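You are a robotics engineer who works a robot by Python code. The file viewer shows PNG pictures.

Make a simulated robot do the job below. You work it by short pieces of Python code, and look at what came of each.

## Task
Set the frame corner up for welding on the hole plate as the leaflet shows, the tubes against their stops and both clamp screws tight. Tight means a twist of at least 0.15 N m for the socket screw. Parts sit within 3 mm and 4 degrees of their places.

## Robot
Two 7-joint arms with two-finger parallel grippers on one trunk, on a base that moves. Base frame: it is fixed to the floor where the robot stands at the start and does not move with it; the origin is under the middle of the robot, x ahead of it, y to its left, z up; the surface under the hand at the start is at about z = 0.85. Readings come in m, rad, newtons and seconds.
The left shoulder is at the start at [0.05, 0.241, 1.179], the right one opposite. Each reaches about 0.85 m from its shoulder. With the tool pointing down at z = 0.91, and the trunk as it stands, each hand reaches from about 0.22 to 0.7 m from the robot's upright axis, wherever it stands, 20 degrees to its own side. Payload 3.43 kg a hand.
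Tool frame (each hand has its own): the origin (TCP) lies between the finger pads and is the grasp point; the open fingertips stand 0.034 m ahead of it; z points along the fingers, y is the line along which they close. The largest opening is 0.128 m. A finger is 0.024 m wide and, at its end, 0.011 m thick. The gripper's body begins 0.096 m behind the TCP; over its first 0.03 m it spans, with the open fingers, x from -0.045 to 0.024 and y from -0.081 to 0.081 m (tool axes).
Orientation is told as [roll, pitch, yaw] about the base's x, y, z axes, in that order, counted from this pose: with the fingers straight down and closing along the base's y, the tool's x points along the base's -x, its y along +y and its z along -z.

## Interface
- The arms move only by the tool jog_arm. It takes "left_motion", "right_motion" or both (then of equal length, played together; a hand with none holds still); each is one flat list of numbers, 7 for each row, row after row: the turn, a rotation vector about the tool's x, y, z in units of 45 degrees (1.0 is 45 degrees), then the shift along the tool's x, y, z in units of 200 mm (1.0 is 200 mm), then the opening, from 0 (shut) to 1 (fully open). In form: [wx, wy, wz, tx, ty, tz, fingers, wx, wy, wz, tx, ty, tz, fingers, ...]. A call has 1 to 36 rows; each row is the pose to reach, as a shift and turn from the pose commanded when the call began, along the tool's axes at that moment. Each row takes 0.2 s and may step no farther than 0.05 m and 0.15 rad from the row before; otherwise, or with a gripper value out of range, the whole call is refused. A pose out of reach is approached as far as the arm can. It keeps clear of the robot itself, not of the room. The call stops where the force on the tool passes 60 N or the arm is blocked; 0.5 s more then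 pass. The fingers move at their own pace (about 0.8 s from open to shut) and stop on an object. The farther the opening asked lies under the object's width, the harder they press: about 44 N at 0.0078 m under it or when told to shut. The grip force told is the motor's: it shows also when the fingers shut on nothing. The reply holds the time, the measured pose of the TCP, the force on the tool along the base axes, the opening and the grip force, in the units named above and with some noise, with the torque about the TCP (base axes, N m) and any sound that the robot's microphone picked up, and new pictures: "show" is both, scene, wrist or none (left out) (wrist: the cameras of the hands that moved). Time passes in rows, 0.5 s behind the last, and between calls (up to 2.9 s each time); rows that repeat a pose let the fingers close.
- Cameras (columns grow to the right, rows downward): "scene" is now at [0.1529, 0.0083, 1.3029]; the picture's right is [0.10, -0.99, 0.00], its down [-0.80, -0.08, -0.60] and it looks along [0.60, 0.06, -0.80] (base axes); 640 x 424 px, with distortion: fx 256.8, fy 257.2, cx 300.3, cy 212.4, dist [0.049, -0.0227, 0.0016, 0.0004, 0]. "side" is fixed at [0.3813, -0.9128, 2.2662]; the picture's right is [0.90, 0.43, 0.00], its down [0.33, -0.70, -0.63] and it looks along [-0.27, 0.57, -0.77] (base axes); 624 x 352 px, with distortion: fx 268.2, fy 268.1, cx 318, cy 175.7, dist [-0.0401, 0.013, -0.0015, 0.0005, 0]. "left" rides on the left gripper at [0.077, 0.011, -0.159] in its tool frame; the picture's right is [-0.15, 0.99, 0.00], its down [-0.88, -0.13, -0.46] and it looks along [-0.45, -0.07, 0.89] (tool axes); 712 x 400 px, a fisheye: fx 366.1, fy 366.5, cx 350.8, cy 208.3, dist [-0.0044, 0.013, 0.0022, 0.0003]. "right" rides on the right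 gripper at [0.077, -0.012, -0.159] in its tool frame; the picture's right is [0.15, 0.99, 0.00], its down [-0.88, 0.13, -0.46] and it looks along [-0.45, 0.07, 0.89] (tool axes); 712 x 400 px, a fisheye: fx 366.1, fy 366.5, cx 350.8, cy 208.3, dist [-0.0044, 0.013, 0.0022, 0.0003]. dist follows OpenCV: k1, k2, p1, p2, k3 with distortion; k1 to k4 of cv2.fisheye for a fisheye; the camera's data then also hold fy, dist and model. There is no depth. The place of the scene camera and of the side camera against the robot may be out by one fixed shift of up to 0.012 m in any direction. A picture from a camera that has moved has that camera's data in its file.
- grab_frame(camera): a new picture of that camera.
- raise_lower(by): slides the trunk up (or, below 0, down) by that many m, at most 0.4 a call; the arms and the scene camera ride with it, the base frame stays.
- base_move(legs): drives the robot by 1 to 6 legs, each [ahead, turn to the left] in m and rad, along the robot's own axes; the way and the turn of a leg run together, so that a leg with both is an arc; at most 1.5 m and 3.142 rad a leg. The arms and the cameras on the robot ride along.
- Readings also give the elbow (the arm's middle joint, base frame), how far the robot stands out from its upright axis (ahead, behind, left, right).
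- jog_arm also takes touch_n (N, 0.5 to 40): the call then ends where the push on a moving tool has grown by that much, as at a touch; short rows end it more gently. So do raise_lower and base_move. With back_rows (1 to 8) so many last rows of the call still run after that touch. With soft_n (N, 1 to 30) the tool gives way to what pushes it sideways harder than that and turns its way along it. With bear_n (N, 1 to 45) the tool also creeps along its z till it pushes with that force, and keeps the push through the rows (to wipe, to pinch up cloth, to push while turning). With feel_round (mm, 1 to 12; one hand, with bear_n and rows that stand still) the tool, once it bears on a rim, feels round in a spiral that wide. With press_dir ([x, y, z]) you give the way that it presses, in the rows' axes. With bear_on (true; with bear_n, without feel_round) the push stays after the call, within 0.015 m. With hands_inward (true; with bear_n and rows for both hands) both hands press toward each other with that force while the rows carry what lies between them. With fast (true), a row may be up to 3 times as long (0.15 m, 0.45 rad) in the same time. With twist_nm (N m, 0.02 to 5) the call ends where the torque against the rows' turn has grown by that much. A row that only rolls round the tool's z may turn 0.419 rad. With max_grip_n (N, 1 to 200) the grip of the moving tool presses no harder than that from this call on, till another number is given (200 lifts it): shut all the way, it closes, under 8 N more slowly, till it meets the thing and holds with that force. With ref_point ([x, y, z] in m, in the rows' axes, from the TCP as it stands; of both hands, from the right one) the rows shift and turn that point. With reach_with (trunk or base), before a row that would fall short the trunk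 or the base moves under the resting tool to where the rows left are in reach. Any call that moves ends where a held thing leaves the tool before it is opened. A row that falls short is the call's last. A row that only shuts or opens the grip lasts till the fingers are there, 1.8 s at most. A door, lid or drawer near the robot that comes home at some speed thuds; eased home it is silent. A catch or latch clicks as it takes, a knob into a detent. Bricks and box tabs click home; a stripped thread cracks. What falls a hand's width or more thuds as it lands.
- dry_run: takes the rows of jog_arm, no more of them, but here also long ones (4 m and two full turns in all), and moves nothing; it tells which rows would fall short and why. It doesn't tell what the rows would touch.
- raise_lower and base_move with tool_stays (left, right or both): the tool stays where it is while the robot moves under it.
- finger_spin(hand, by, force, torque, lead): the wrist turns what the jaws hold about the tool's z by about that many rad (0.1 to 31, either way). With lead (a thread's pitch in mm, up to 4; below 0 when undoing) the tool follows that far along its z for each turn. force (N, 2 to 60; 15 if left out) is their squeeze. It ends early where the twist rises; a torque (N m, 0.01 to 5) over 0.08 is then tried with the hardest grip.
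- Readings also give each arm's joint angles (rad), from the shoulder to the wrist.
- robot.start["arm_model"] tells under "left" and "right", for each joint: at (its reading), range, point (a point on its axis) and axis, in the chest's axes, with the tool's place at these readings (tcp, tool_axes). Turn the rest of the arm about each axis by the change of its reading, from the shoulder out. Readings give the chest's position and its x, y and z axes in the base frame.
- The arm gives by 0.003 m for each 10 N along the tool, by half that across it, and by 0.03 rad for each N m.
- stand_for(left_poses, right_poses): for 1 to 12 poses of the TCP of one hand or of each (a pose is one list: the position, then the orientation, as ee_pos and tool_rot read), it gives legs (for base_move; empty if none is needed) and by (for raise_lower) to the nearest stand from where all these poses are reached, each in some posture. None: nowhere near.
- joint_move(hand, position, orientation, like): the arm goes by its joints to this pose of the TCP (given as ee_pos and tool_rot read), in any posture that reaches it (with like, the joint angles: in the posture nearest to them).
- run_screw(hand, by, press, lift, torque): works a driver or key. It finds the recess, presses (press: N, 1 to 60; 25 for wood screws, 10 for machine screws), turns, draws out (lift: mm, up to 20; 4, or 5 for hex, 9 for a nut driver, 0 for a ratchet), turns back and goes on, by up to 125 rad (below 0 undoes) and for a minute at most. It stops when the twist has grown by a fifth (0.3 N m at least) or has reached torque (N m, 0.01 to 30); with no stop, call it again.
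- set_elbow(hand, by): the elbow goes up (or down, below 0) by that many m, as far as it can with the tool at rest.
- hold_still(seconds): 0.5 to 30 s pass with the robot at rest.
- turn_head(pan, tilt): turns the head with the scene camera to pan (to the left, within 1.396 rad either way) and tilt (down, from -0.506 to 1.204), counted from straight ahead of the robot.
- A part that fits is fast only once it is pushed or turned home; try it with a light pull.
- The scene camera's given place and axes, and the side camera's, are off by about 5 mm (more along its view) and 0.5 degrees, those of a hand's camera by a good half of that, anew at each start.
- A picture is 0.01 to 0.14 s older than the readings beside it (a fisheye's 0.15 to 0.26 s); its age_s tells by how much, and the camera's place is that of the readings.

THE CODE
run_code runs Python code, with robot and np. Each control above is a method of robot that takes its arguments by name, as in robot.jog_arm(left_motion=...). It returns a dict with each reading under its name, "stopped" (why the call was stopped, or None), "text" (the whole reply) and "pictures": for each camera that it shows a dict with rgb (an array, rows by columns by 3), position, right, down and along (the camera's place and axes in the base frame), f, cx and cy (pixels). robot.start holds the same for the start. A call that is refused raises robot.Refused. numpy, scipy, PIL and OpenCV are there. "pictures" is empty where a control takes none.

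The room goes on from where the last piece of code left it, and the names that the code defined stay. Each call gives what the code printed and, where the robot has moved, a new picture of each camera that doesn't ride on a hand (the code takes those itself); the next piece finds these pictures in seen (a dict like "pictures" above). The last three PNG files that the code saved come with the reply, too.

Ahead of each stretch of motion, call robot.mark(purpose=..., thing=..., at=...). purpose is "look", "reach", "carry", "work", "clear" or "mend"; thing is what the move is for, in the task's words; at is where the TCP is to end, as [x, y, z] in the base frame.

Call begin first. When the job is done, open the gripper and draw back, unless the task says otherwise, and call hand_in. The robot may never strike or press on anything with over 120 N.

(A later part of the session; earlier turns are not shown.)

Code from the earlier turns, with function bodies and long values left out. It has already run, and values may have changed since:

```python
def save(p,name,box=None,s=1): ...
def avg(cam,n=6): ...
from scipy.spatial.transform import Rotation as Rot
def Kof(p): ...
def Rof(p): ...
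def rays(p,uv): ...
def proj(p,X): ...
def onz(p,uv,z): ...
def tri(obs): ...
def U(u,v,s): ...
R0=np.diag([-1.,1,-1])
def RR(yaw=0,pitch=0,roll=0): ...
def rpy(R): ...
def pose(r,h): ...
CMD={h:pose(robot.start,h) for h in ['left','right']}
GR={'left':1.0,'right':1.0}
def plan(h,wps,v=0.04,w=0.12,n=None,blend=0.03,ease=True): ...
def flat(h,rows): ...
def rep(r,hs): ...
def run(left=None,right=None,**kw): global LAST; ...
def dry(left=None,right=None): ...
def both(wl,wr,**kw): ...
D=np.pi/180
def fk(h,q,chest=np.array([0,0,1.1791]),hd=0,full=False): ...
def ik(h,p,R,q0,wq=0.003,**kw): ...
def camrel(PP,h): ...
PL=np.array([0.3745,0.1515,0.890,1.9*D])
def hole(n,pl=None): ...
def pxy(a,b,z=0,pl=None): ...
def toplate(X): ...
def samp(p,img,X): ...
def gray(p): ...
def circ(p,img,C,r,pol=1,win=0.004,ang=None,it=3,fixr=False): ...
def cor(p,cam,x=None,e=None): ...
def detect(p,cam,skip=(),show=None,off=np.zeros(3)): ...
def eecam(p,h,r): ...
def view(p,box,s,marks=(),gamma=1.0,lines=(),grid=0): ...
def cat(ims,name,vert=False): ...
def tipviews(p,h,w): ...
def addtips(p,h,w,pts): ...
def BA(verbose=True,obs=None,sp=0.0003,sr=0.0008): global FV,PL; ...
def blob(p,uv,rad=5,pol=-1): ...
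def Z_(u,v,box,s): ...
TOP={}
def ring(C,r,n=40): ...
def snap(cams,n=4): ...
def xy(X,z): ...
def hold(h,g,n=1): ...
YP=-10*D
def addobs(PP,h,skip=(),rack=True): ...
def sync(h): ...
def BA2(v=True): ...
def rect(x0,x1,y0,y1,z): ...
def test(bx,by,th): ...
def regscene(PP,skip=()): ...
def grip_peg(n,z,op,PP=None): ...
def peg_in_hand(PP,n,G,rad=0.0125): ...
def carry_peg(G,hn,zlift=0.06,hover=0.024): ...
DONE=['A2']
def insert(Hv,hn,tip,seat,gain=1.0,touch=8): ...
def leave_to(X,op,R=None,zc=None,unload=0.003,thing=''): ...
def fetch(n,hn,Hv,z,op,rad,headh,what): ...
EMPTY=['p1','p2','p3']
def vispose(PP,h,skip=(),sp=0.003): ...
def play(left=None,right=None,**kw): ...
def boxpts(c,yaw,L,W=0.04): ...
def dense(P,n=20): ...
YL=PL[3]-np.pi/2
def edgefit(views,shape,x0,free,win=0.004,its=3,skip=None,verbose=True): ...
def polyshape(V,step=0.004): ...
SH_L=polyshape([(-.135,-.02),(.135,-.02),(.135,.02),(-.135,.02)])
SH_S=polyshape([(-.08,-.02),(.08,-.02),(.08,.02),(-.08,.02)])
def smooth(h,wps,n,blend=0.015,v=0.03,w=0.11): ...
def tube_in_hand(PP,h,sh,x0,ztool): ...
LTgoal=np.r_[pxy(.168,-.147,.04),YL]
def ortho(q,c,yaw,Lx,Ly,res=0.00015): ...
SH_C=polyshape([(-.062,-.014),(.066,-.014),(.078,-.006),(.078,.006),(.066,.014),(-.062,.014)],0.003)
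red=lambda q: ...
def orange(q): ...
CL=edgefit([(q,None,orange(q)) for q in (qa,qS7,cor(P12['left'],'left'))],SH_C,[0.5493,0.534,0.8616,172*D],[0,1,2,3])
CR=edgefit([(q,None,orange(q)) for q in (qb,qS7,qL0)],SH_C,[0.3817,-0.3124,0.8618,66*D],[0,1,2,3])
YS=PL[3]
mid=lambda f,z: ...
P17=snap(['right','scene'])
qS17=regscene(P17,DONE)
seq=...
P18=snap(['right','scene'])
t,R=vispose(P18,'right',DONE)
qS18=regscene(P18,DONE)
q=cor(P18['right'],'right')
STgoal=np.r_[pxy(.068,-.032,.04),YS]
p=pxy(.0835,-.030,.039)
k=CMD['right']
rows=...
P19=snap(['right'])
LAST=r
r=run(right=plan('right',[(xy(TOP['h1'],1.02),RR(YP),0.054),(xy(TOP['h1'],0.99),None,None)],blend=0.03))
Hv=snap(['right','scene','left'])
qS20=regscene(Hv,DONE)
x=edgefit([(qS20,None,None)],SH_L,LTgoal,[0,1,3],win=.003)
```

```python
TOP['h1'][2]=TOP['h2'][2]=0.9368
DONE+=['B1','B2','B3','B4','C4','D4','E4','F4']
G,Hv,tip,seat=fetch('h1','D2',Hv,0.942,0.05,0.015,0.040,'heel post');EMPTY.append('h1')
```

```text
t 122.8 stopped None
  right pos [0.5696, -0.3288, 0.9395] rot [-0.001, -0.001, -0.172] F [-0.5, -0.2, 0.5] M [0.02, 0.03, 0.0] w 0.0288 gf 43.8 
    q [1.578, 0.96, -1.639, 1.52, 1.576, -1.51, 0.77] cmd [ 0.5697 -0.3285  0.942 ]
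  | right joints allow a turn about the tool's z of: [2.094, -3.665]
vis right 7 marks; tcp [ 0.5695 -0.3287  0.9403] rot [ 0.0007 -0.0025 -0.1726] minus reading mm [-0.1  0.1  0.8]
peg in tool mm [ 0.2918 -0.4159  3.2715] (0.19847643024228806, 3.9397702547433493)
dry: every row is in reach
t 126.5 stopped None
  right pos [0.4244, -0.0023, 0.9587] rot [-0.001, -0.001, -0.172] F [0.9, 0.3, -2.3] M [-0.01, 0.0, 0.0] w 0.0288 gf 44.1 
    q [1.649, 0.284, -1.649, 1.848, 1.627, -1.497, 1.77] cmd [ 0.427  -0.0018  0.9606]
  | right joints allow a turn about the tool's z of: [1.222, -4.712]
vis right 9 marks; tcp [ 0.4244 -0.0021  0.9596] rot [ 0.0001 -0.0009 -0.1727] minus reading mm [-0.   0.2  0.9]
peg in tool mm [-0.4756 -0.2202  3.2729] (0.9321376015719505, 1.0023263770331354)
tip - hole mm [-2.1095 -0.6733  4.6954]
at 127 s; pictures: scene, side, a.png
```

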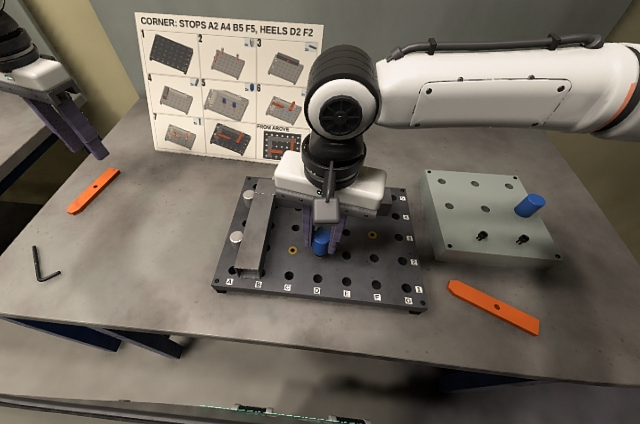

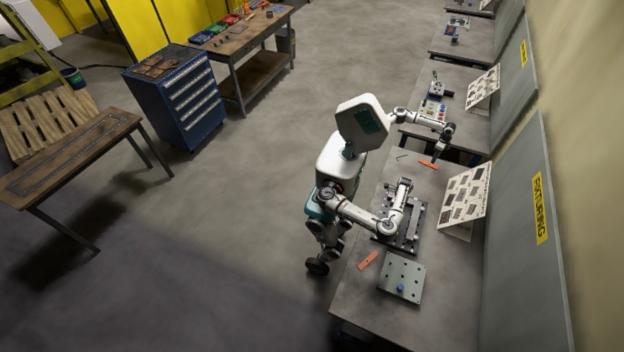

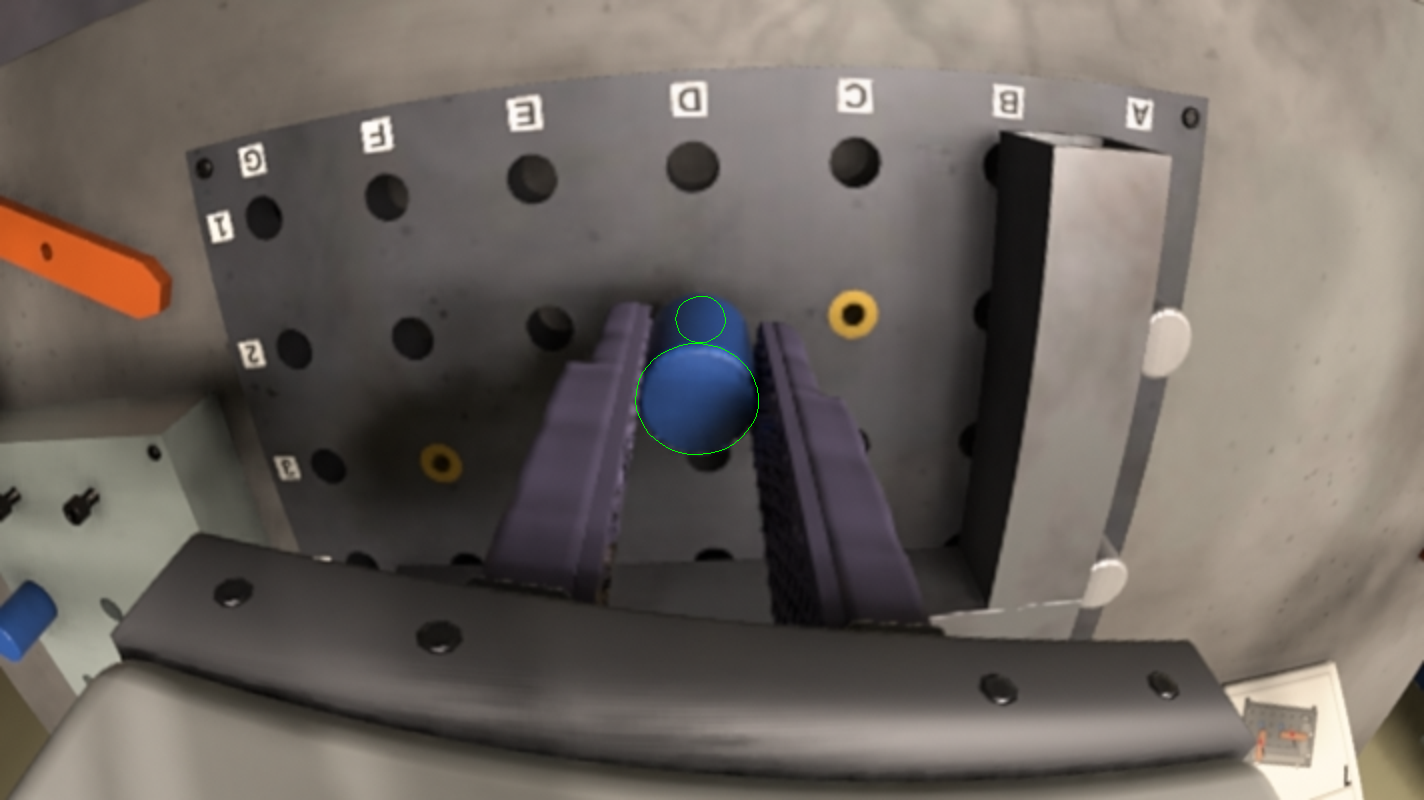

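```python
t,R=Hv['vis_right'];tip=t+R@np.array([-0.0002,0,0.0633]);E=insert(Hv,'D2',tip,seat)
```

```text
t 128.8 stopped stopped in row 8 (right hand): the force on the tool changed by as much as was asked; the commanded pose now lies on the row's line, as far along as the tool got
  right pos [0.4271, -0.0007, 0.9349] rot [-0.003, 0.002, -0.171] F [-2.7, -0.2, -2.2] M [-0.07, 0.14, -0.01] w 0.0288 gf 44.3 
    q [1.606, 0.278, -1.679, 1.831, 1.58, -1.47, 1.761] cmd [ 0.4271 -0.0007  0.9349]
  | right joints allow a turn about the tool's z of: [1.222, -4.712]
  | stopped in row 8 (right hand): the force on the tool changed by as much as was asked; the commanded pose now lies on the row's line, as far along as the tool got
vis right 11 marks; tcp [ 0.4267 -0.0015  0.9352] rot [-0.0007  0.003  -0.1718] minus reading mm [-0.4 -0.8  0.3]
above seat mm 0.3 moved [  2.2943   0.582  -24.4403] asked [2.3259 0.3106 0.    ]
at 129 s; pictures: scene, side
```

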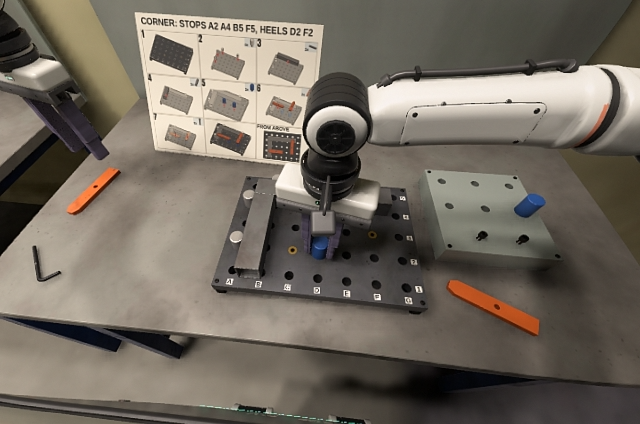

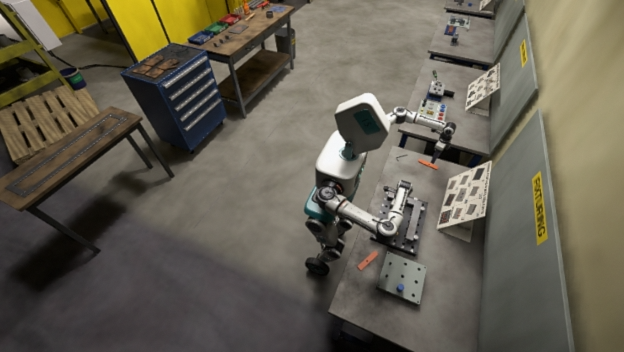

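```python
DONE.append('D2');CMD['right']=E['vis_right']
robot.mark(purpose='reach',thing='heel post',at=list(xy(TOP['h2'],0.942)))
r=run(right=leave_to(xy(TOP['h2'],0.99),0.052,zc=1.015,unload=0))
Hv=snap(['right']);t,R=vispose(Hv,'right',DONE)
q=cor(Hv['right'],'right');c=circ(q,gray(q),TOP['h2'],0.015,1,0.003,ang=np.linspace(-1.5,1.5,30),fixr=True);print(c,TOP['h2'])
assert not r['stopped'] and np.linalg.norm(c[0]-TOP['h2'])<0.002
G,Hv,tip,seat=fetch('h2','F2',Hv,0.942,0.052,0.015,0.040,'heel post');EMPTY.append('h2')
```

```text
t 133.1 stopped None
  right pos [0.5748, -0.3983, 0.9903] rot [0.0, 0.001, -0.171] F [1.1, 0.2, 0.0] M [-0.01, 0.0, -0.02] w 0.0519 gf 0.2 
    q [1.635, 1.038, -1.573, 1.396, 1.593, -1.63, 0.567] cmd [ 0.5718 -0.3984  0.99  ]
  | right joints allow a turn about the tool's z of: [2.443, -3.491]
vis right 10 marks; tcp [ 0.575  -0.3992  0.9914] rot [ 0.0023  0.0009 -0.1717] minus reading mm [ 0.2 -0.9  1.1]
(array([ 0.5718, -0.3986,  0.9368]), 0.015, 0.42378559416680256, 1.4315804894605155) [ 0.5718 -0.3984  0.9368]
t 135.3 stopped None
  right pos [0.5702, -0.3979, 0.9408] rot [0.0, -0.004, -0.177] F [0.5, -0.9, -0.1] M [-0.02, 0.0, -0.02] w 0.0289 gf 44.0 
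    q [1.536, 1.056, -1.585, 1.428, 1.559, -1.52, 0.586] cmd [ 0.5718 -0.3984  0.942 ]
  | right joints allow a turn about the tool's z of: [2.269, -3.491]
vis right 10 marks; tcp [ 0.5708 -0.3976  0.9418] rot [ 0.002  -0.0056 -0.1773] minus reading mm [0.6 0.3 1. ]
peg in tool mm [-0.4251 -0.2859  4.8095] (0.2057966389248851, 3.539102199229057)
dry: every row is in reach
t 139.0 stopped None
  right pos [0.4273, -0.1011, 0.9587] rot [0.0, -0.003, -0.177] F [0.0, 0.6, -2.9] M [0.0, -0.02, 0.02] w 0.0289 gf 44.2 
    q [1.621, 0.613, -1.634, 2.049, 1.588, -1.522, 1.649] cmd [ 0.4295 -0.1018  0.9606]
  | right joints allow a turn about the tool's z of: [1.222, -4.538]
vis right 10 marks; tcp [ 0.4288 -0.1     0.9595] rot [ 0.0021 -0.0035 -0.1769] minus reading mm [1.5 1.1 0.8]
peg in tool mm [-0.3862 -0.256   4.8085] (0.9451788837366132, 1.7246069521861194)
tip - hole mm [-0.177   1.4887  3.0126]
at 139 s; pictures: scene, side, a.png
```

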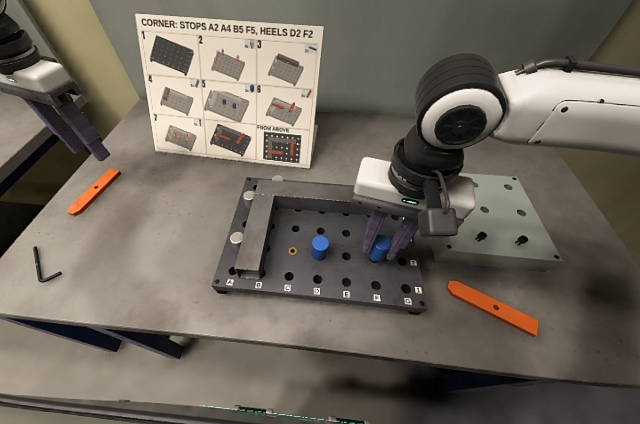

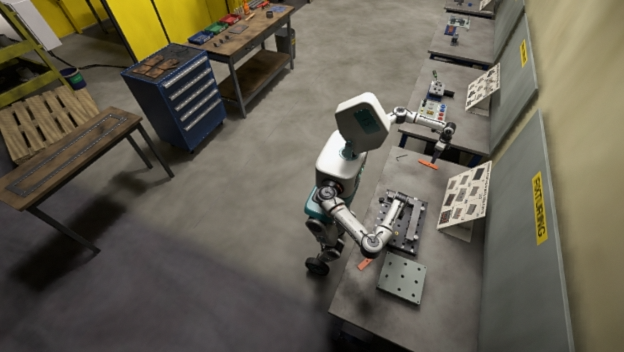

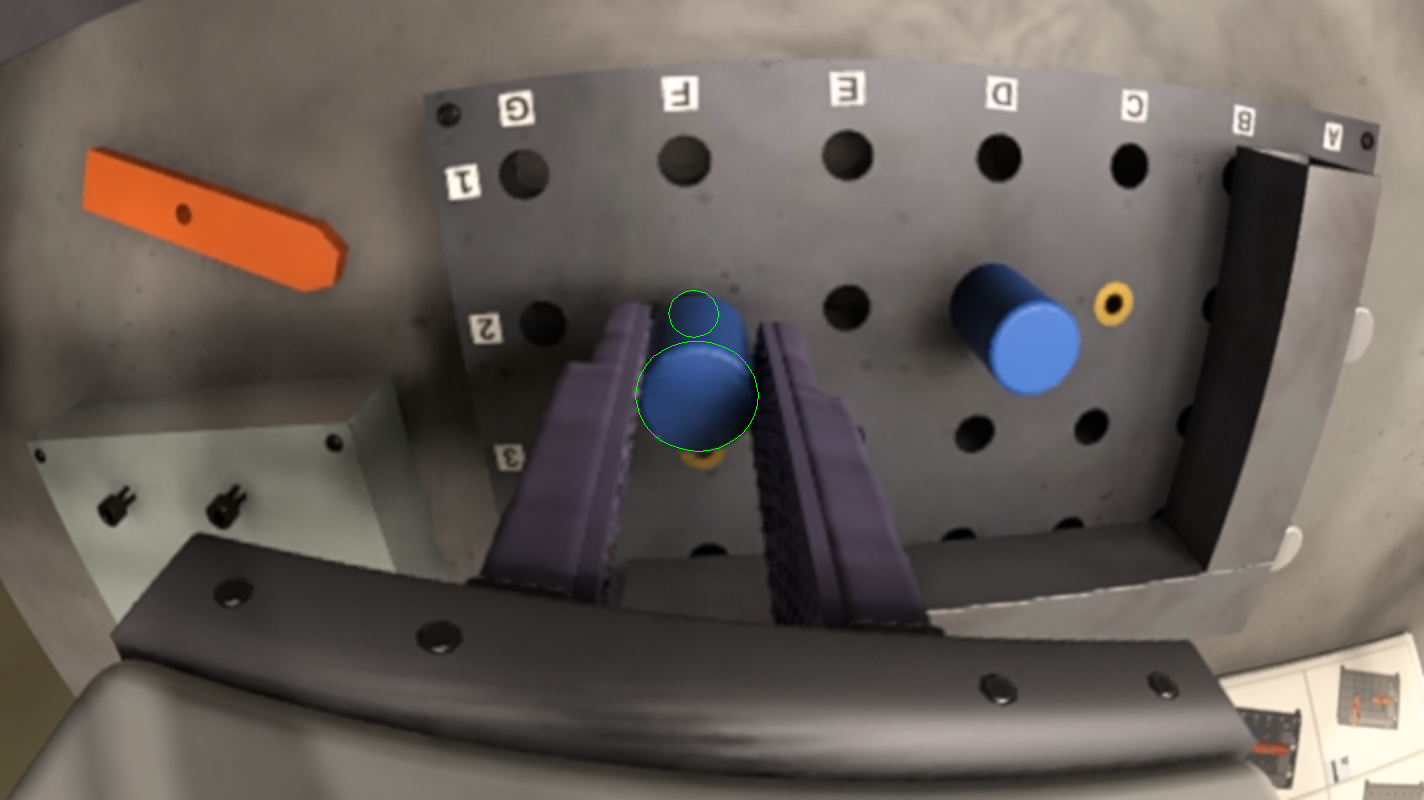

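```python
t,R=Hv['vis_right'];tip=t+R@np.array([-0.0008,-0.0001,0.0648]);HvF2=Hv;E=insert(Hv,'F2',tip,seat)
```

```text
t 141.4 stopped stopped in row 8 (right hand): the force on the tool changed by as much as was asked; the commanded pose now lies on the row's line, as far along as the tool got
  right pos [0.4298, -0.1017, 0.9362] rot [0.003, -0.009, -0.176] F [1.0, 0.1, -2.6] M [0.08, -0.09, -0.03] w 0.0289 gf 44.0 
    q [1.578, 0.616, -1.66, 2.054, 1.529, -1.491, 1.653] cmd [ 0.4298 -0.1017  0.9362]
  | right joints allow a turn about the tool's z of: [1.222, -4.538]
  | stopped in row 8 (right hand): the force on the tool changed by as much as was asked; the commanded pose now lies on the row's line, as far along as the tool got
vis right 9 marks; tcp [ 0.4278 -0.1019  0.9363] rot [ 0.0072 -0.0082 -0.1759] minus reading mm [-2.  -0.2  0.1]
above seat mm -0.1 moved [ -0.9779  -1.9497 -23.1127] asked [-0.2753 -1.6679  0.    ]
at 141 s; pictures: scene, side
```

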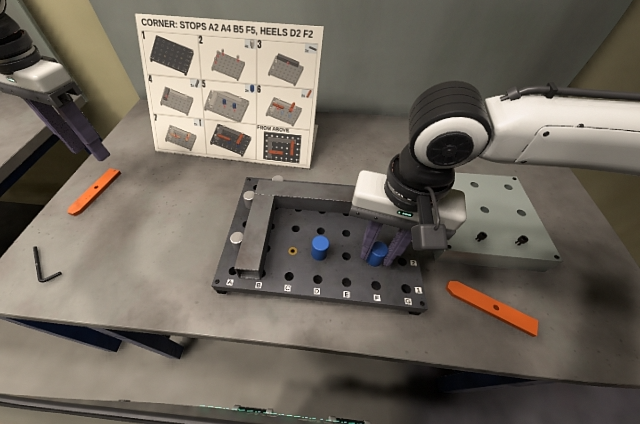

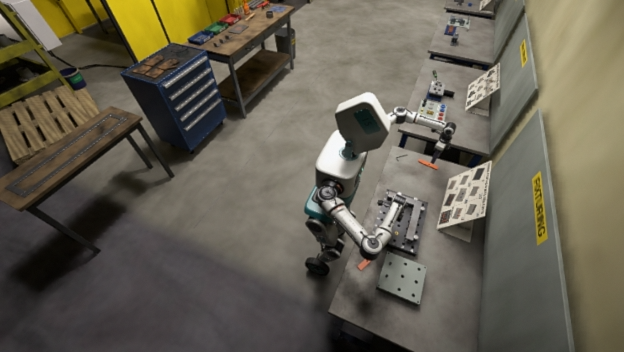

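```python
DONE.append('F2');CMD['right']=E['vis_right']
ud=lambda y:np.array([np.cos(y),np.sin(y),0])
GCR=CR[:3]+0.006*ud(CR[3]);GCL=CL[:3]+0.006*ud(CL[3]);YCR=CR[3];YCL=CL[3]-np.pi
robot.mark(purpose='reach',thing='clamp straps',at=list(xy(GCR,0.888)))
p,Rc=CMD['right'];rr=[(p,Rc,0.052/.128)];GR['right']=0.052/.128
rr+=plan('right',[(xy(p,0.98),None,None),(xy(p,1.0),None,None),(xy(GCR,0.99),RR(YCR),None),(xy(GCR,0.92),None,None)],blend=0.025);rr+=[rr[-1]]
CMD['left']=pose(LAST,'left');print(CMD['left'][0])
ll=plan('left',[(xy(GCL,0.965),RR(YCL),0.052),(xy(GCL,0.92),None,None)],n=len(rr)-6,blend=0.03)
ll=[(CMD['left'][0],CMD['left'][1],GR['left'])]*5+ll+[ll[-1]]
dry(left=ll,right=rr);r=run(left=ll,right=rr)
P21=snap(['left','right','scene']);vispose(P21,'right',DONE);vispose(P21,'left',DONE)
qr=cor(P21['right'],'right');ql=cor(P21['left'],'left')
CR2=edgefit([(qr,None,orange(qr))],SH_C,CR,[0,1,2,3],win=.005);CL2=edgefit([(ql,None,orange(ql))],SH_C,CL,[0,1,2,3],win=.005);print(CR,CL)
view(qr,(0,0,712,400),2,lines=[SH_C.outline(CR2),ring(CR2[:3],.0045)]).save('a.png');view(ql,(0,0,712,400),2,lines=[SH_C.outline(CL2),ring(CL2[:3],.0045)]).save('b.png')
```

```text
[0.5621 0.4849 0.9905]
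dry: every row is in reach
t 146.0 stopped None
  left pos [0.5441, 0.5359, 0.9218] rot [-0.001, -0.001, -0.15] F [0.4, 0.0, 0.0] M [-0.02, -0.01, 0.0] w 0.053 gf 0.0 
    q [1.531, 1.063, -1.655, 1.061, 1.611, -1.457, -0.188] cmd [0.5438 0.5354 0.92  ]
  right pos [0.3865, -0.3069, 0.9204] rot [0.005, 0.014, 1.147] F [-0.6, 0.9, -0.3] M [0.01, 0.01, -0.02] w 0.0518 gf 0.1 
    q [1.449, 1.354, -1.599, 2.285, 1.456, -1.494, -0.173] cmd [ 0.3844 -0.3071  0.92  ]
  | left joints allow a turn about the tool's z of: [2.793, -3.142]
  | right joints allow a turn about the tool's z of: [3.142, -2.793]
vis right 4 marks; tcp [ 0.3856 -0.3081  0.9202] rot [0.0059 0.0152 1.1476] minus reading mm [-0.9 -1.2 -0.2]
no marks seen
vis left 0 marks; tcp [0.5441 0.5359 0.9218] rot [-0.001 -0.001 -0.15 ] minus reading mm [0. 0. 0.]
fit [ 0.3824 -0.3131  0.8612  1.1513] yaw deg 65.97 n [103] med res mm 0.07
fit [0.549  0.5333 0.8639 2.9922] yaw deg 171.44 n [103] med res mm 0.08
[ 0.3819 -0.3126  0.8612  1.1512] [0.5497 0.5345 0.8611 2.9939]
at 146 s; pictures: scene, side, a.png, b.png
```

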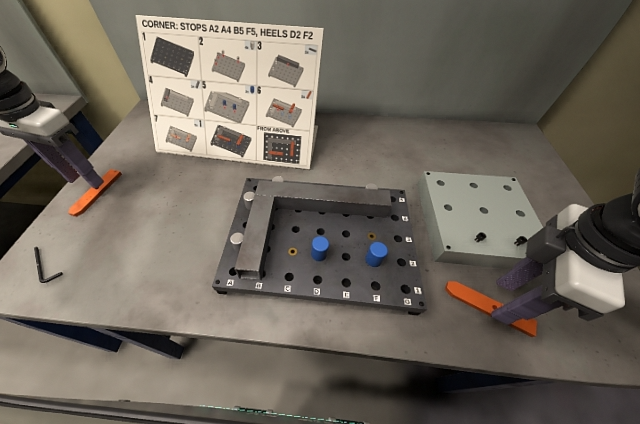

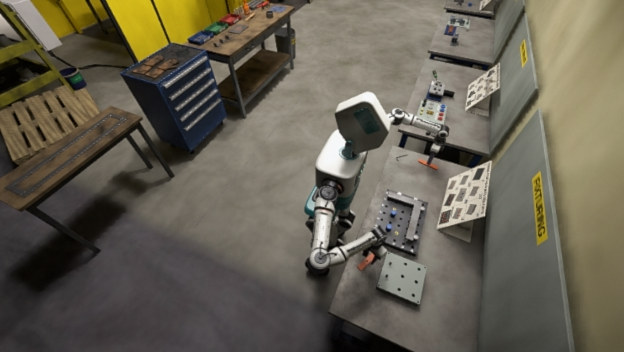

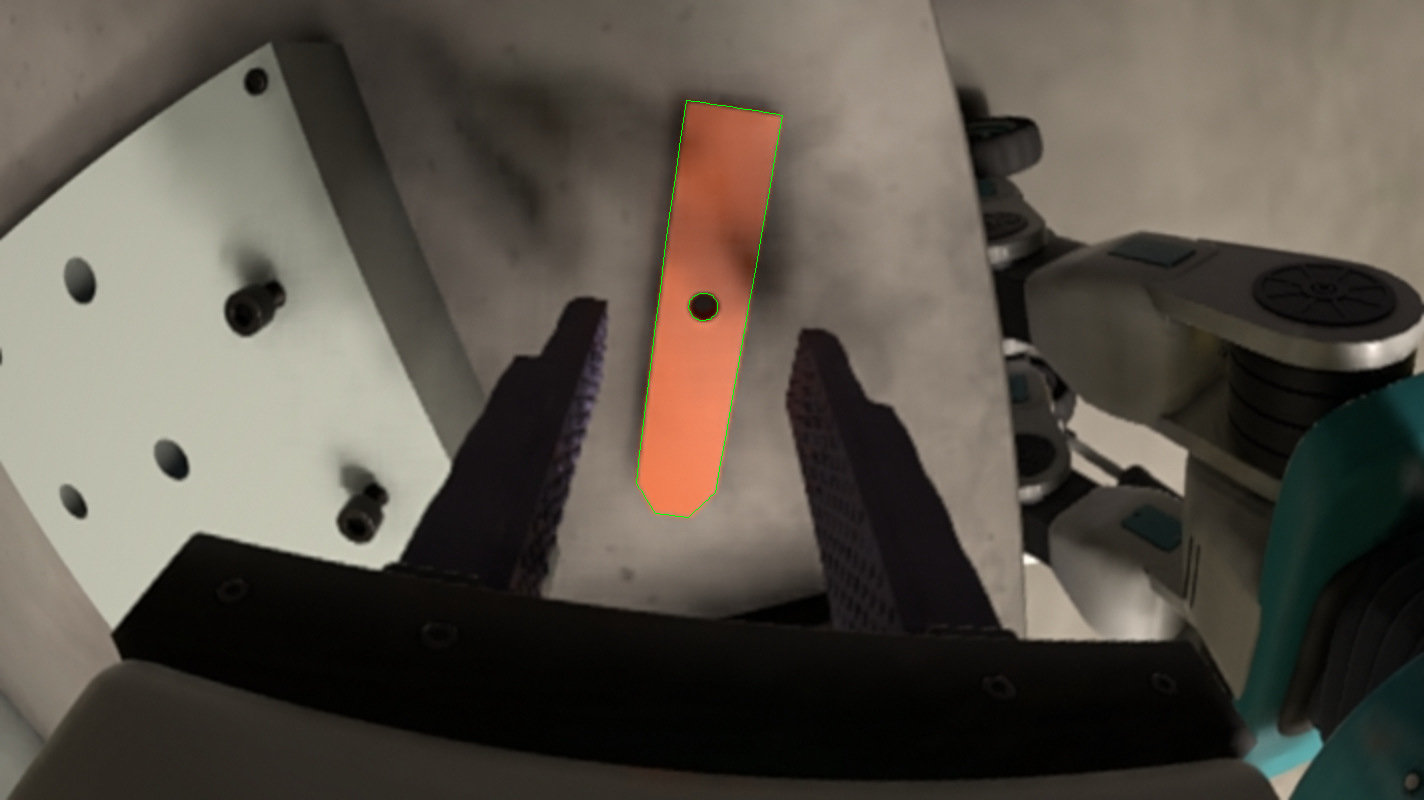

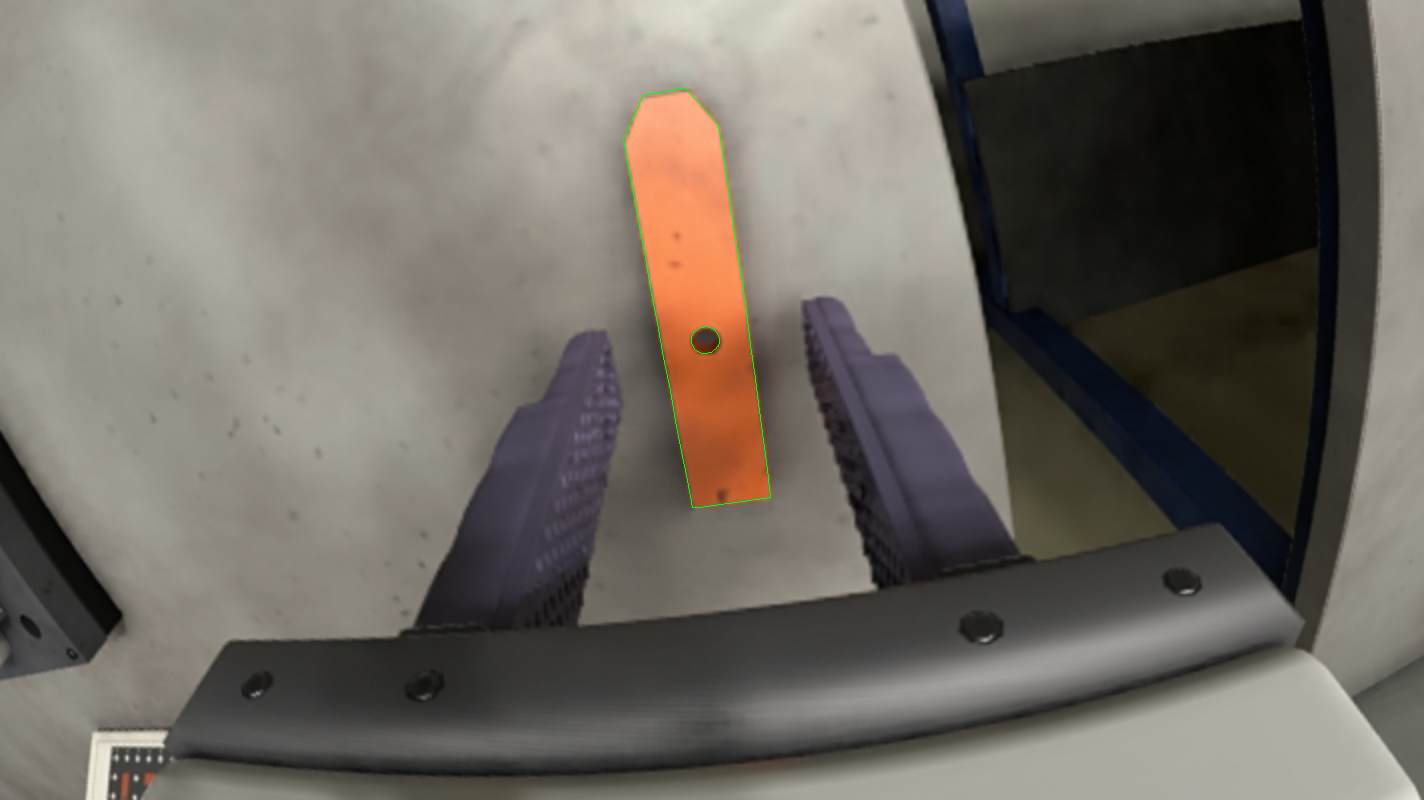

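```python
CMD['right']=P21['vis_right'];CMD['left']=P21['vis_left']
gr=CR2[:3]+0.006*ud(CR2[3])+[0,0,0.0262];gl=CL2[:3]+0.006*ud(CL2[3])+[0,0,0.0262]
m=both([(gl,RR(CL2[3]-np.pi),0.052)],[(gr,RR(CR2[3]),0.052)],v=0.011)
r=run(**m)
P22=snap(['left','right'])
def strap_in_hand(PP,h,x0,free=(0,1,2,3),win=.004):
    p=PP[h];q=cor(p,h,e=np.zeros(6));t,R=p['tcp']
    ql=dict(q);ql['position']=R0@R.T@(q['position']-t);M=R0@R.T@Rof(q);ql['right'],ql['down'],ql['along']=M.T
    x=edgefit([(ql,lambda P,uv:(uv[:,1]<150)|((uv[:,1]>205)&(uv[:,1]<290)&(abs(P[:,1])<0.012)),orange(ql))],SH_C,x0,list(free),win=win)
    c=circ(ql,orange(ql),x[:3],0.0045,1,0.002)
    print(' hole by circle',None if c is None else (c[0]*1e3,c[1]*1e3,c[2]))
    return x,ql
xr,qlr=strap_in_hand(P22,'right',[-.006,0,-.026,0]);xl,qll=strap_in_hand(P22,'left',[.006,0,-.026,np.pi])
```

```text
t 147.5 stopped None
  left pos [0.5423, 0.5347, 0.8886] rot [-0.001, -0.001, -0.15] F [-1.0, 1.0, -0.5] M [0.02, 0.0, -0.01] w 0.053 gf 0.0 
    q [1.461, 1.056, -1.653, 1.058, 1.611, -1.389, -0.185] cmd [0.5431 0.5342 0.8901]
  right pos [0.3849, -0.3069, 0.8887] rot [-0.005, -0.001, 1.156] F [-0.6, -0.8, 0.0] M [0.06, 0.02, -0.02] w 0.0518 gf 0.0 
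    q [1.372, 1.356, -1.641, 2.278, 1.361, -1.4, -0.176] cmd [ 0.3849 -0.3076  0.8874]
  | left joints allow a turn about the tool's z of: [2.793, -3.142]
  | right joints allow a turn about the tool's z of: [3.142, -2.793]
fit [-0.006  -0.0002 -0.0278 -0.0048] yaw deg -0.27 n [50] med res mm 0.05
 hole by circle (array([ -6.0773,  -0.2068, -27.8482]), np.float64(4.407526411476564), 0.09146140410821645)
fit [ 0.0077  0.0006 -0.0274  3.1414] yaw deg 179.99 n [45] med res mm 0.06
 hole by circle (array([  7.9907,   0.7591, -27.4232]), np.float64(4.516590721833892), 0.07344052243901446)
at 147 s; pictures: scene, side
```

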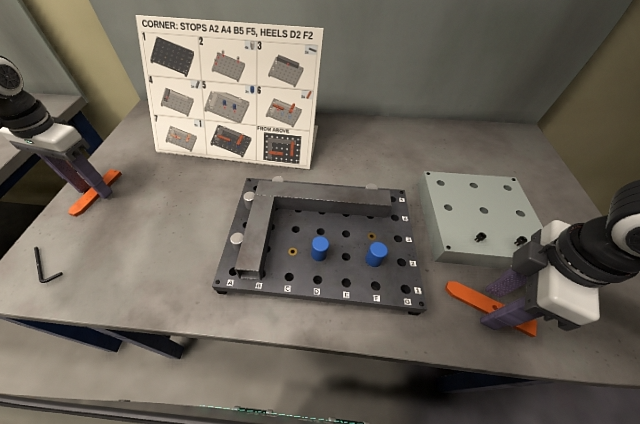

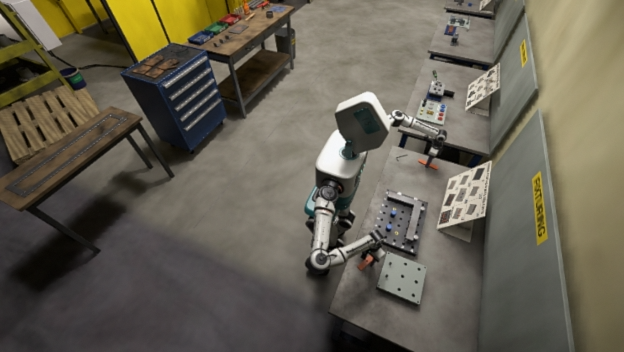

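```python
m={h:[(CMD[h][0]-[0,0,d],CMD[h][1],GR[h]),(CMD[h][0]-[0,0,d],CMD[h][1],0.0)] for h,d in (('left',.0018),('right',.002))}
r=run(**m)
assert not r['stopped'] and abs(r['left_width']-.028)<.002 and abs(r['right_width']-.028)<.002
robot.mark(purpose='carry',thing='clamp straps',at=list(hole('F3')+[0.006,0,0.076]))
m={h:smooth(h,[(CMD[h][0]+[0,0,0.035],None,0)],6) for h in ('left','right')}
r=run(**m)
P23=snap(['left','right'])
xr,qlr=strap_in_hand(P23,'right',[-.006,0,-.026,0]);xl,qll=strap_in_hand(P23,'left',[.008,0,-.026,np.pi])
cat([view(qlr,(250,0,450,300),3.5,lines=[SH_C.outline(xr)]),view(qll,(250,0,450,300),3.5,lines=[SH_C.outline(xl)])],'a.png')
```

```text
t 148.8 stopped None
  left pos [0.5425, 0.5347, 0.8883] rot [-0.001, -0.001, -0.15] F [0.8, -0.9, -0.1] M [0.02, 0.19, 0.01] w 0.0276 gf 44.3 
    q [1.459, 1.054, -1.653, 1.056, 1.611, -1.388, -0.187] cmd [0.5431 0.5342 0.8883]
  right pos [0.3841, -0.3081, 0.8882] rot [-0.001, -0.005, 1.156] F [0.7, 0.1, 1.1] M [-0.08, 0.01, -0.01] w 0.028 gf 43.8 
    q [1.367, 1.36, -1.641, 2.271, 1.36, -1.389, -0.185] cmd [ 0.3849 -0.3076  0.8854]
  | left joints allow a turn about the tool's z of: [2.793, -3.142]
  | right joints allow a turn about the tool's z of: [3.142, -2.793]
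t 150.3 stopped None
  left pos [0.5419, 0.5347, 0.9224] rot [-0.001, -0.001, -0.148] F [-0.6, 0.2, -3.1] M [0.01, 0.03, 0.0] w 0.0276 gf 43.8 
    q [1.517, 1.075, -1.627, 1.086, 1.595, -1.468, -0.175] cmd [0.5431 0.5342 0.9233]
  right pos [0.3835, -0.3068, 0.9233] rot [-0.001, -0.005, 1.156] F [0.6, -0.9, -3.5] M [0.01, -0.02, 0.03] w 0.028 gf 43.7 
    q [1.428, 1.375, -1.573, 2.302, 1.454, -1.48, -0.187] cmd [ 0.3849 -0.3076  0.9204]
  | left joints allow a turn about the tool's z of: [2.793, -3.142]
  | right joints allow a turn about the tool's z of: [3.142, -2.793]
fit [-0.0053 -0.0001 -0.0251 -0.004 ] yaw deg -0.23 n [49] med res mm 0.06
 hole by circle (array([ -5.5206,  -0.0831, -25.082 ]), np.float64(4.478615480897858), 0.43093875011679433)
fit [ 0.0069  0.0001 -0.0255  3.1413] yaw deg 179.99 n [44] med res mm 0.07
 hole by circle (array([  7.1956,   0.1341, -25.493 ]), np.float64(4.542802541433783), 0.05931407603248048)
at 150 s; pictures: scene, side, a.png
```

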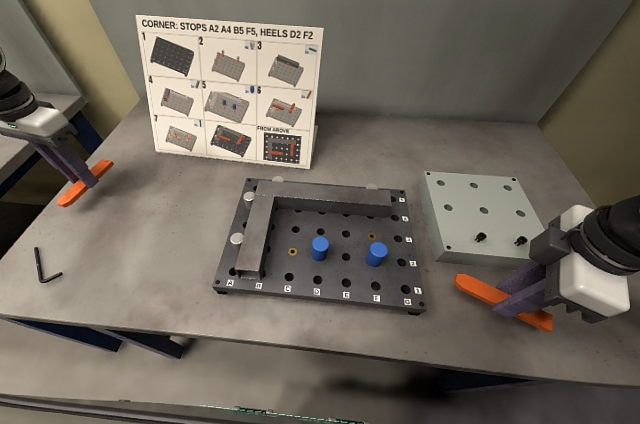

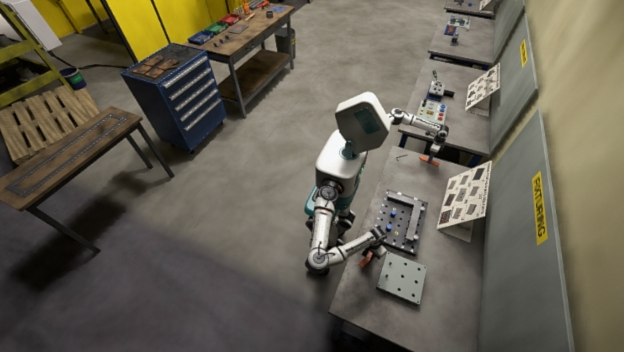

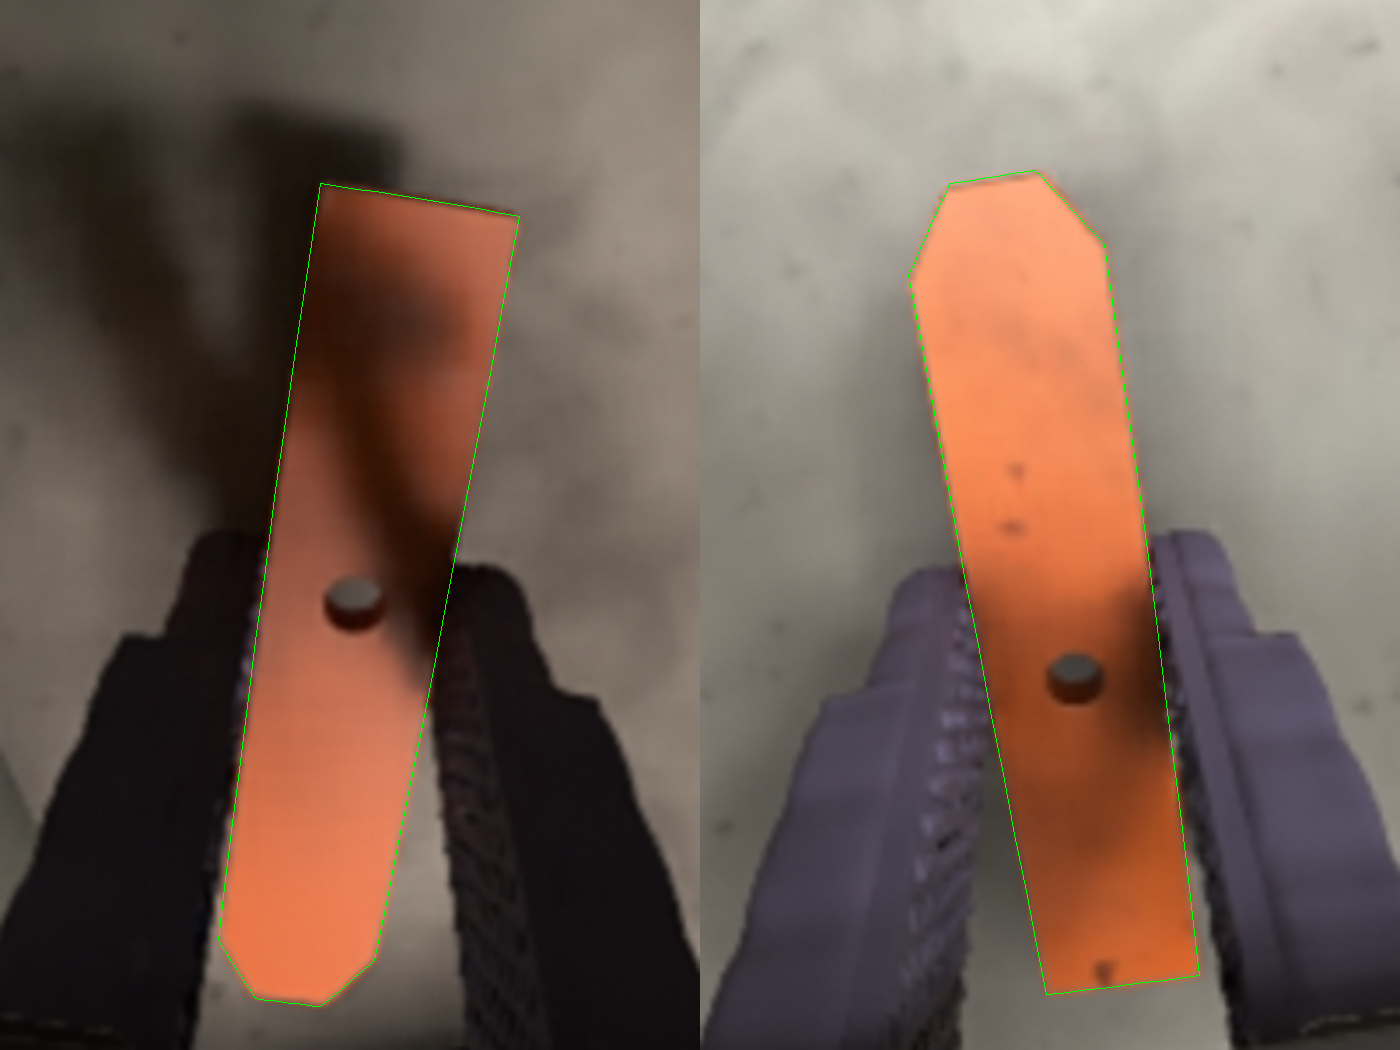

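```python
def strap_pose(x,hn,yaw_strap,dz):
    """TCP pose that puts the strap's hole over bush hn"""
    yw=yaw_strap-x[3];Rz=Rot.from_euler('z',yw).as_matrix()
    return hole(hn)+[0,0,0.050+dz]-Rz@x[:3],RR(yw)
CMD['right']=(pose(LAST,'right')[0]-[0,0,.001],CMD['right'][1])
pr,Rr=strap_pose(xr,'F3',PL[3],0.007);p=CMD['right'][0];yr=rpy(Rr)[2]
rr=smooth('right',[(xy(p*.93+.07*pr,0.975),RR(YCR*.95+.05*yr),0),(xy(p*.75+.25*pr,0.997),RR(YCR*.75+.25*yr),0),(xy(pr,0.995),Rr,0),(pr,None,0)],22,blend=0.015);rr+=[rr[-1]]
ll=smooth('left',[(np.array([0.46,0.32,0.935]),RR(-55*D),0)],len(rr))
print([tuple(np.round(x[0],3)) for x in rr[::2]])
dry(left=ll,right=rr);r=run(left=ll,right=rr)
def strap_world(PP,h,x0):
    t,R=vispose(PP,h,DONE);x,ql=strap_in_hand(PP,h,x0,win=.003)
    c=t+R@R0@x[:3];yw=rpy(R)[2]+x[3];return np.r_[c,yw],x
P24=snap(['right','scene']);sw,xr=strap_world(P24,'right',xr);print('hole - bush mm',(sw[:3]-hole('F3'))*1e3,(sw[3]-PL[3])/D)
q=cor(P24['right'],'right');view(q,(0,0,712,400),2,lines=[SH_C.outline(sw),ring(hole('F3'),.004)]).save('a.png')
```

```text
[(np.float64(0.384), np.float64(-0.306), np.float64(0.924)), (np.float64(0.385), np.float64(-0.303), np.float64(0.935)), (np.float64(0.389), np.float64(-0.295), np.float64(0.965)), (np.float64(0.401), np.float64(-0.271), np.float64(0.988)), (np.float64(0.416), np.float64(-0.241), np.float64(0.997)), (np.float64(0.431), np.float64(-0.21), np.float64(0.996)), (np.float64(0.447), np.float64(-0.178), np.float64(0.996)), (np.float64(0.462), np.float64(-0.147), np.float64(0.996)), (np.float64(0.477), np.float64(-0.116), np.float64(0.995)), (np.float64(0.485), np.float64(-0.101), np.float64(0.987)), (np.float64(0.485), np.float64(-0.1), np.float64(0.976)), (np.float64(0.485), np.float64(-0.1), np.float64(0.974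))]
dry: every row is in reach
t 155.3 stopped None
  left pos [0.4581, 0.32, 0.9333] rot [0.001, 0.002, -0.955] F [0.1, -0.2, -3.1] M [0.01, 0.02, -0.01] w 0.0276 gf 43.9 
    q [1.546, 1.122, -1.644, 1.93, 1.525, -1.487, -0.182] cmd [0.46  0.32  0.935]
  right pos [0.4832, -0.1, 0.9738] rot [0.005, -0.001, 0.034] F [-0.7, 0.5, -1.7] M [-0.05, -0.02, -0.03] w 0.028 gf 44.2 
    q [1.6, 0.574, -1.576, 1.841, 1.597, -1.569, 1.271] cmd [ 0.4848 -0.1003  0.9737]
  | left joints allow a turn about the tool's z of: [2.793, -3.142]
  | right joints allow a turn about the tool's z of: [1.745, -4.189]
vis right 12 marks; tcp [ 0.4821 -0.1006  0.9744] rot [ 0.0061 -0.0026  0.0339] minus reading mm [-1.1 -0.6  0.6]
fit [-0.0056 -0.     -0.0247 -0.0041] yaw deg -0.24 n [49] med res mm 0.04
 hole by circle (array([ -5.6844,  -0.0238, -24.7279]), np.float64(4.409567425390702), 0.13012870865391873)
hole - bush mm [-3.0137 -0.174  58.0521] 0.242200422902288
at 155 s; pictures: scene, side, a.png
```

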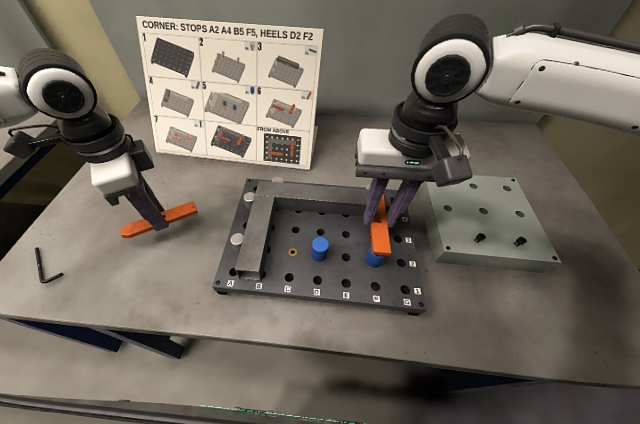

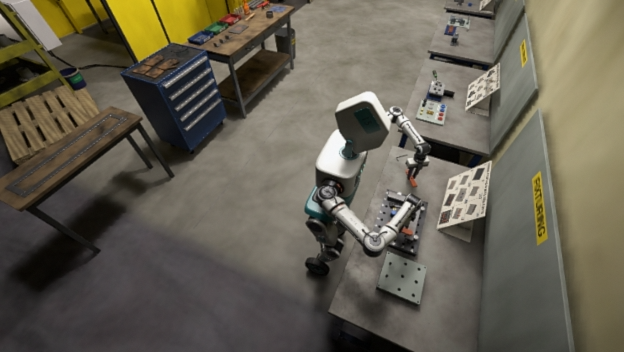

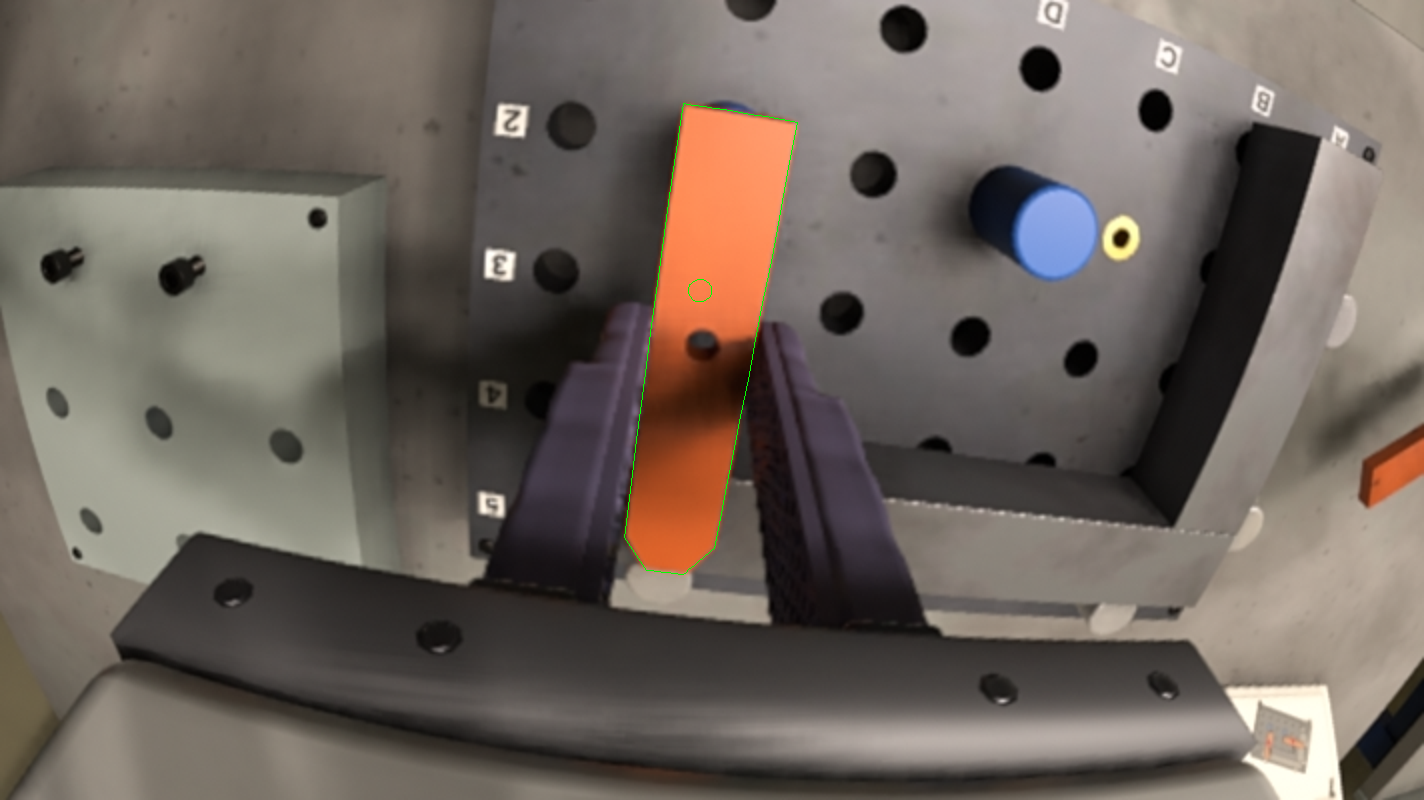

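```python
def strap_step(PP,h,sw,hn,yaw,dz,n=3,still=1,**kw):
    t,R=PP['vis_'+h];CMD[h]=(t,R);d=hole(hn)+[0,0,0.05+dz]-sw[:3];R1=RR(rpy(R)[2]+yaw-sw[3])
    rows=[(t+np.r_[d[:2]*min(1,1.5*(k+1)/n),d[2]*(k+1)/n],R1,0) for k in range(n)];rows+=[rows[-1]]*still
    return run(**{h:rows},**kw)
strap_step(P24,'right',sw,'F3',PL[3],0.002)
P25=snap(['right']);sw,xr=strap_world(P25,'right',xr);print('hole - bush mm',(sw[:3]-hole('F3'))*1e3,(sw[3]-PL[3])/D)
```

```text
t 156.4 stopped None
  right pos [0.4865, -0.101, 0.9685] rot [-0.003, -0.002, 0.026] F [-0.5, 0.2, -3.1] M [0.0, 0.03, -0.05] w 0.028 gf 43.8 
    q [1.595, 0.564, -1.585, 1.824, 1.587, -1.569, 1.272] cmd [ 0.4851 -0.1004  0.9684]
  | right joints allow a turn about the tool's z of: [1.745, -4.189]
vis right 13 marks; tcp [ 0.4859 -0.101   0.9695] rot [-0.0026 -0.0028  0.0247] minus reading mm [-0.6  0.   1. ]
fit [-0.0056 -0.     -0.0248 -0.0042] yaw deg -0.24 n [49] med res mm 0.05
 hole by circle (array([ -5.6553,  -0.0789, -24.7858]), np.float64(4.435763152353751), 0.10946099374375673)
hole - bush mm [ 0.8602 -0.7015 53.0343] -0.2904271710415309
at 156 s; pictures: scene, side
```

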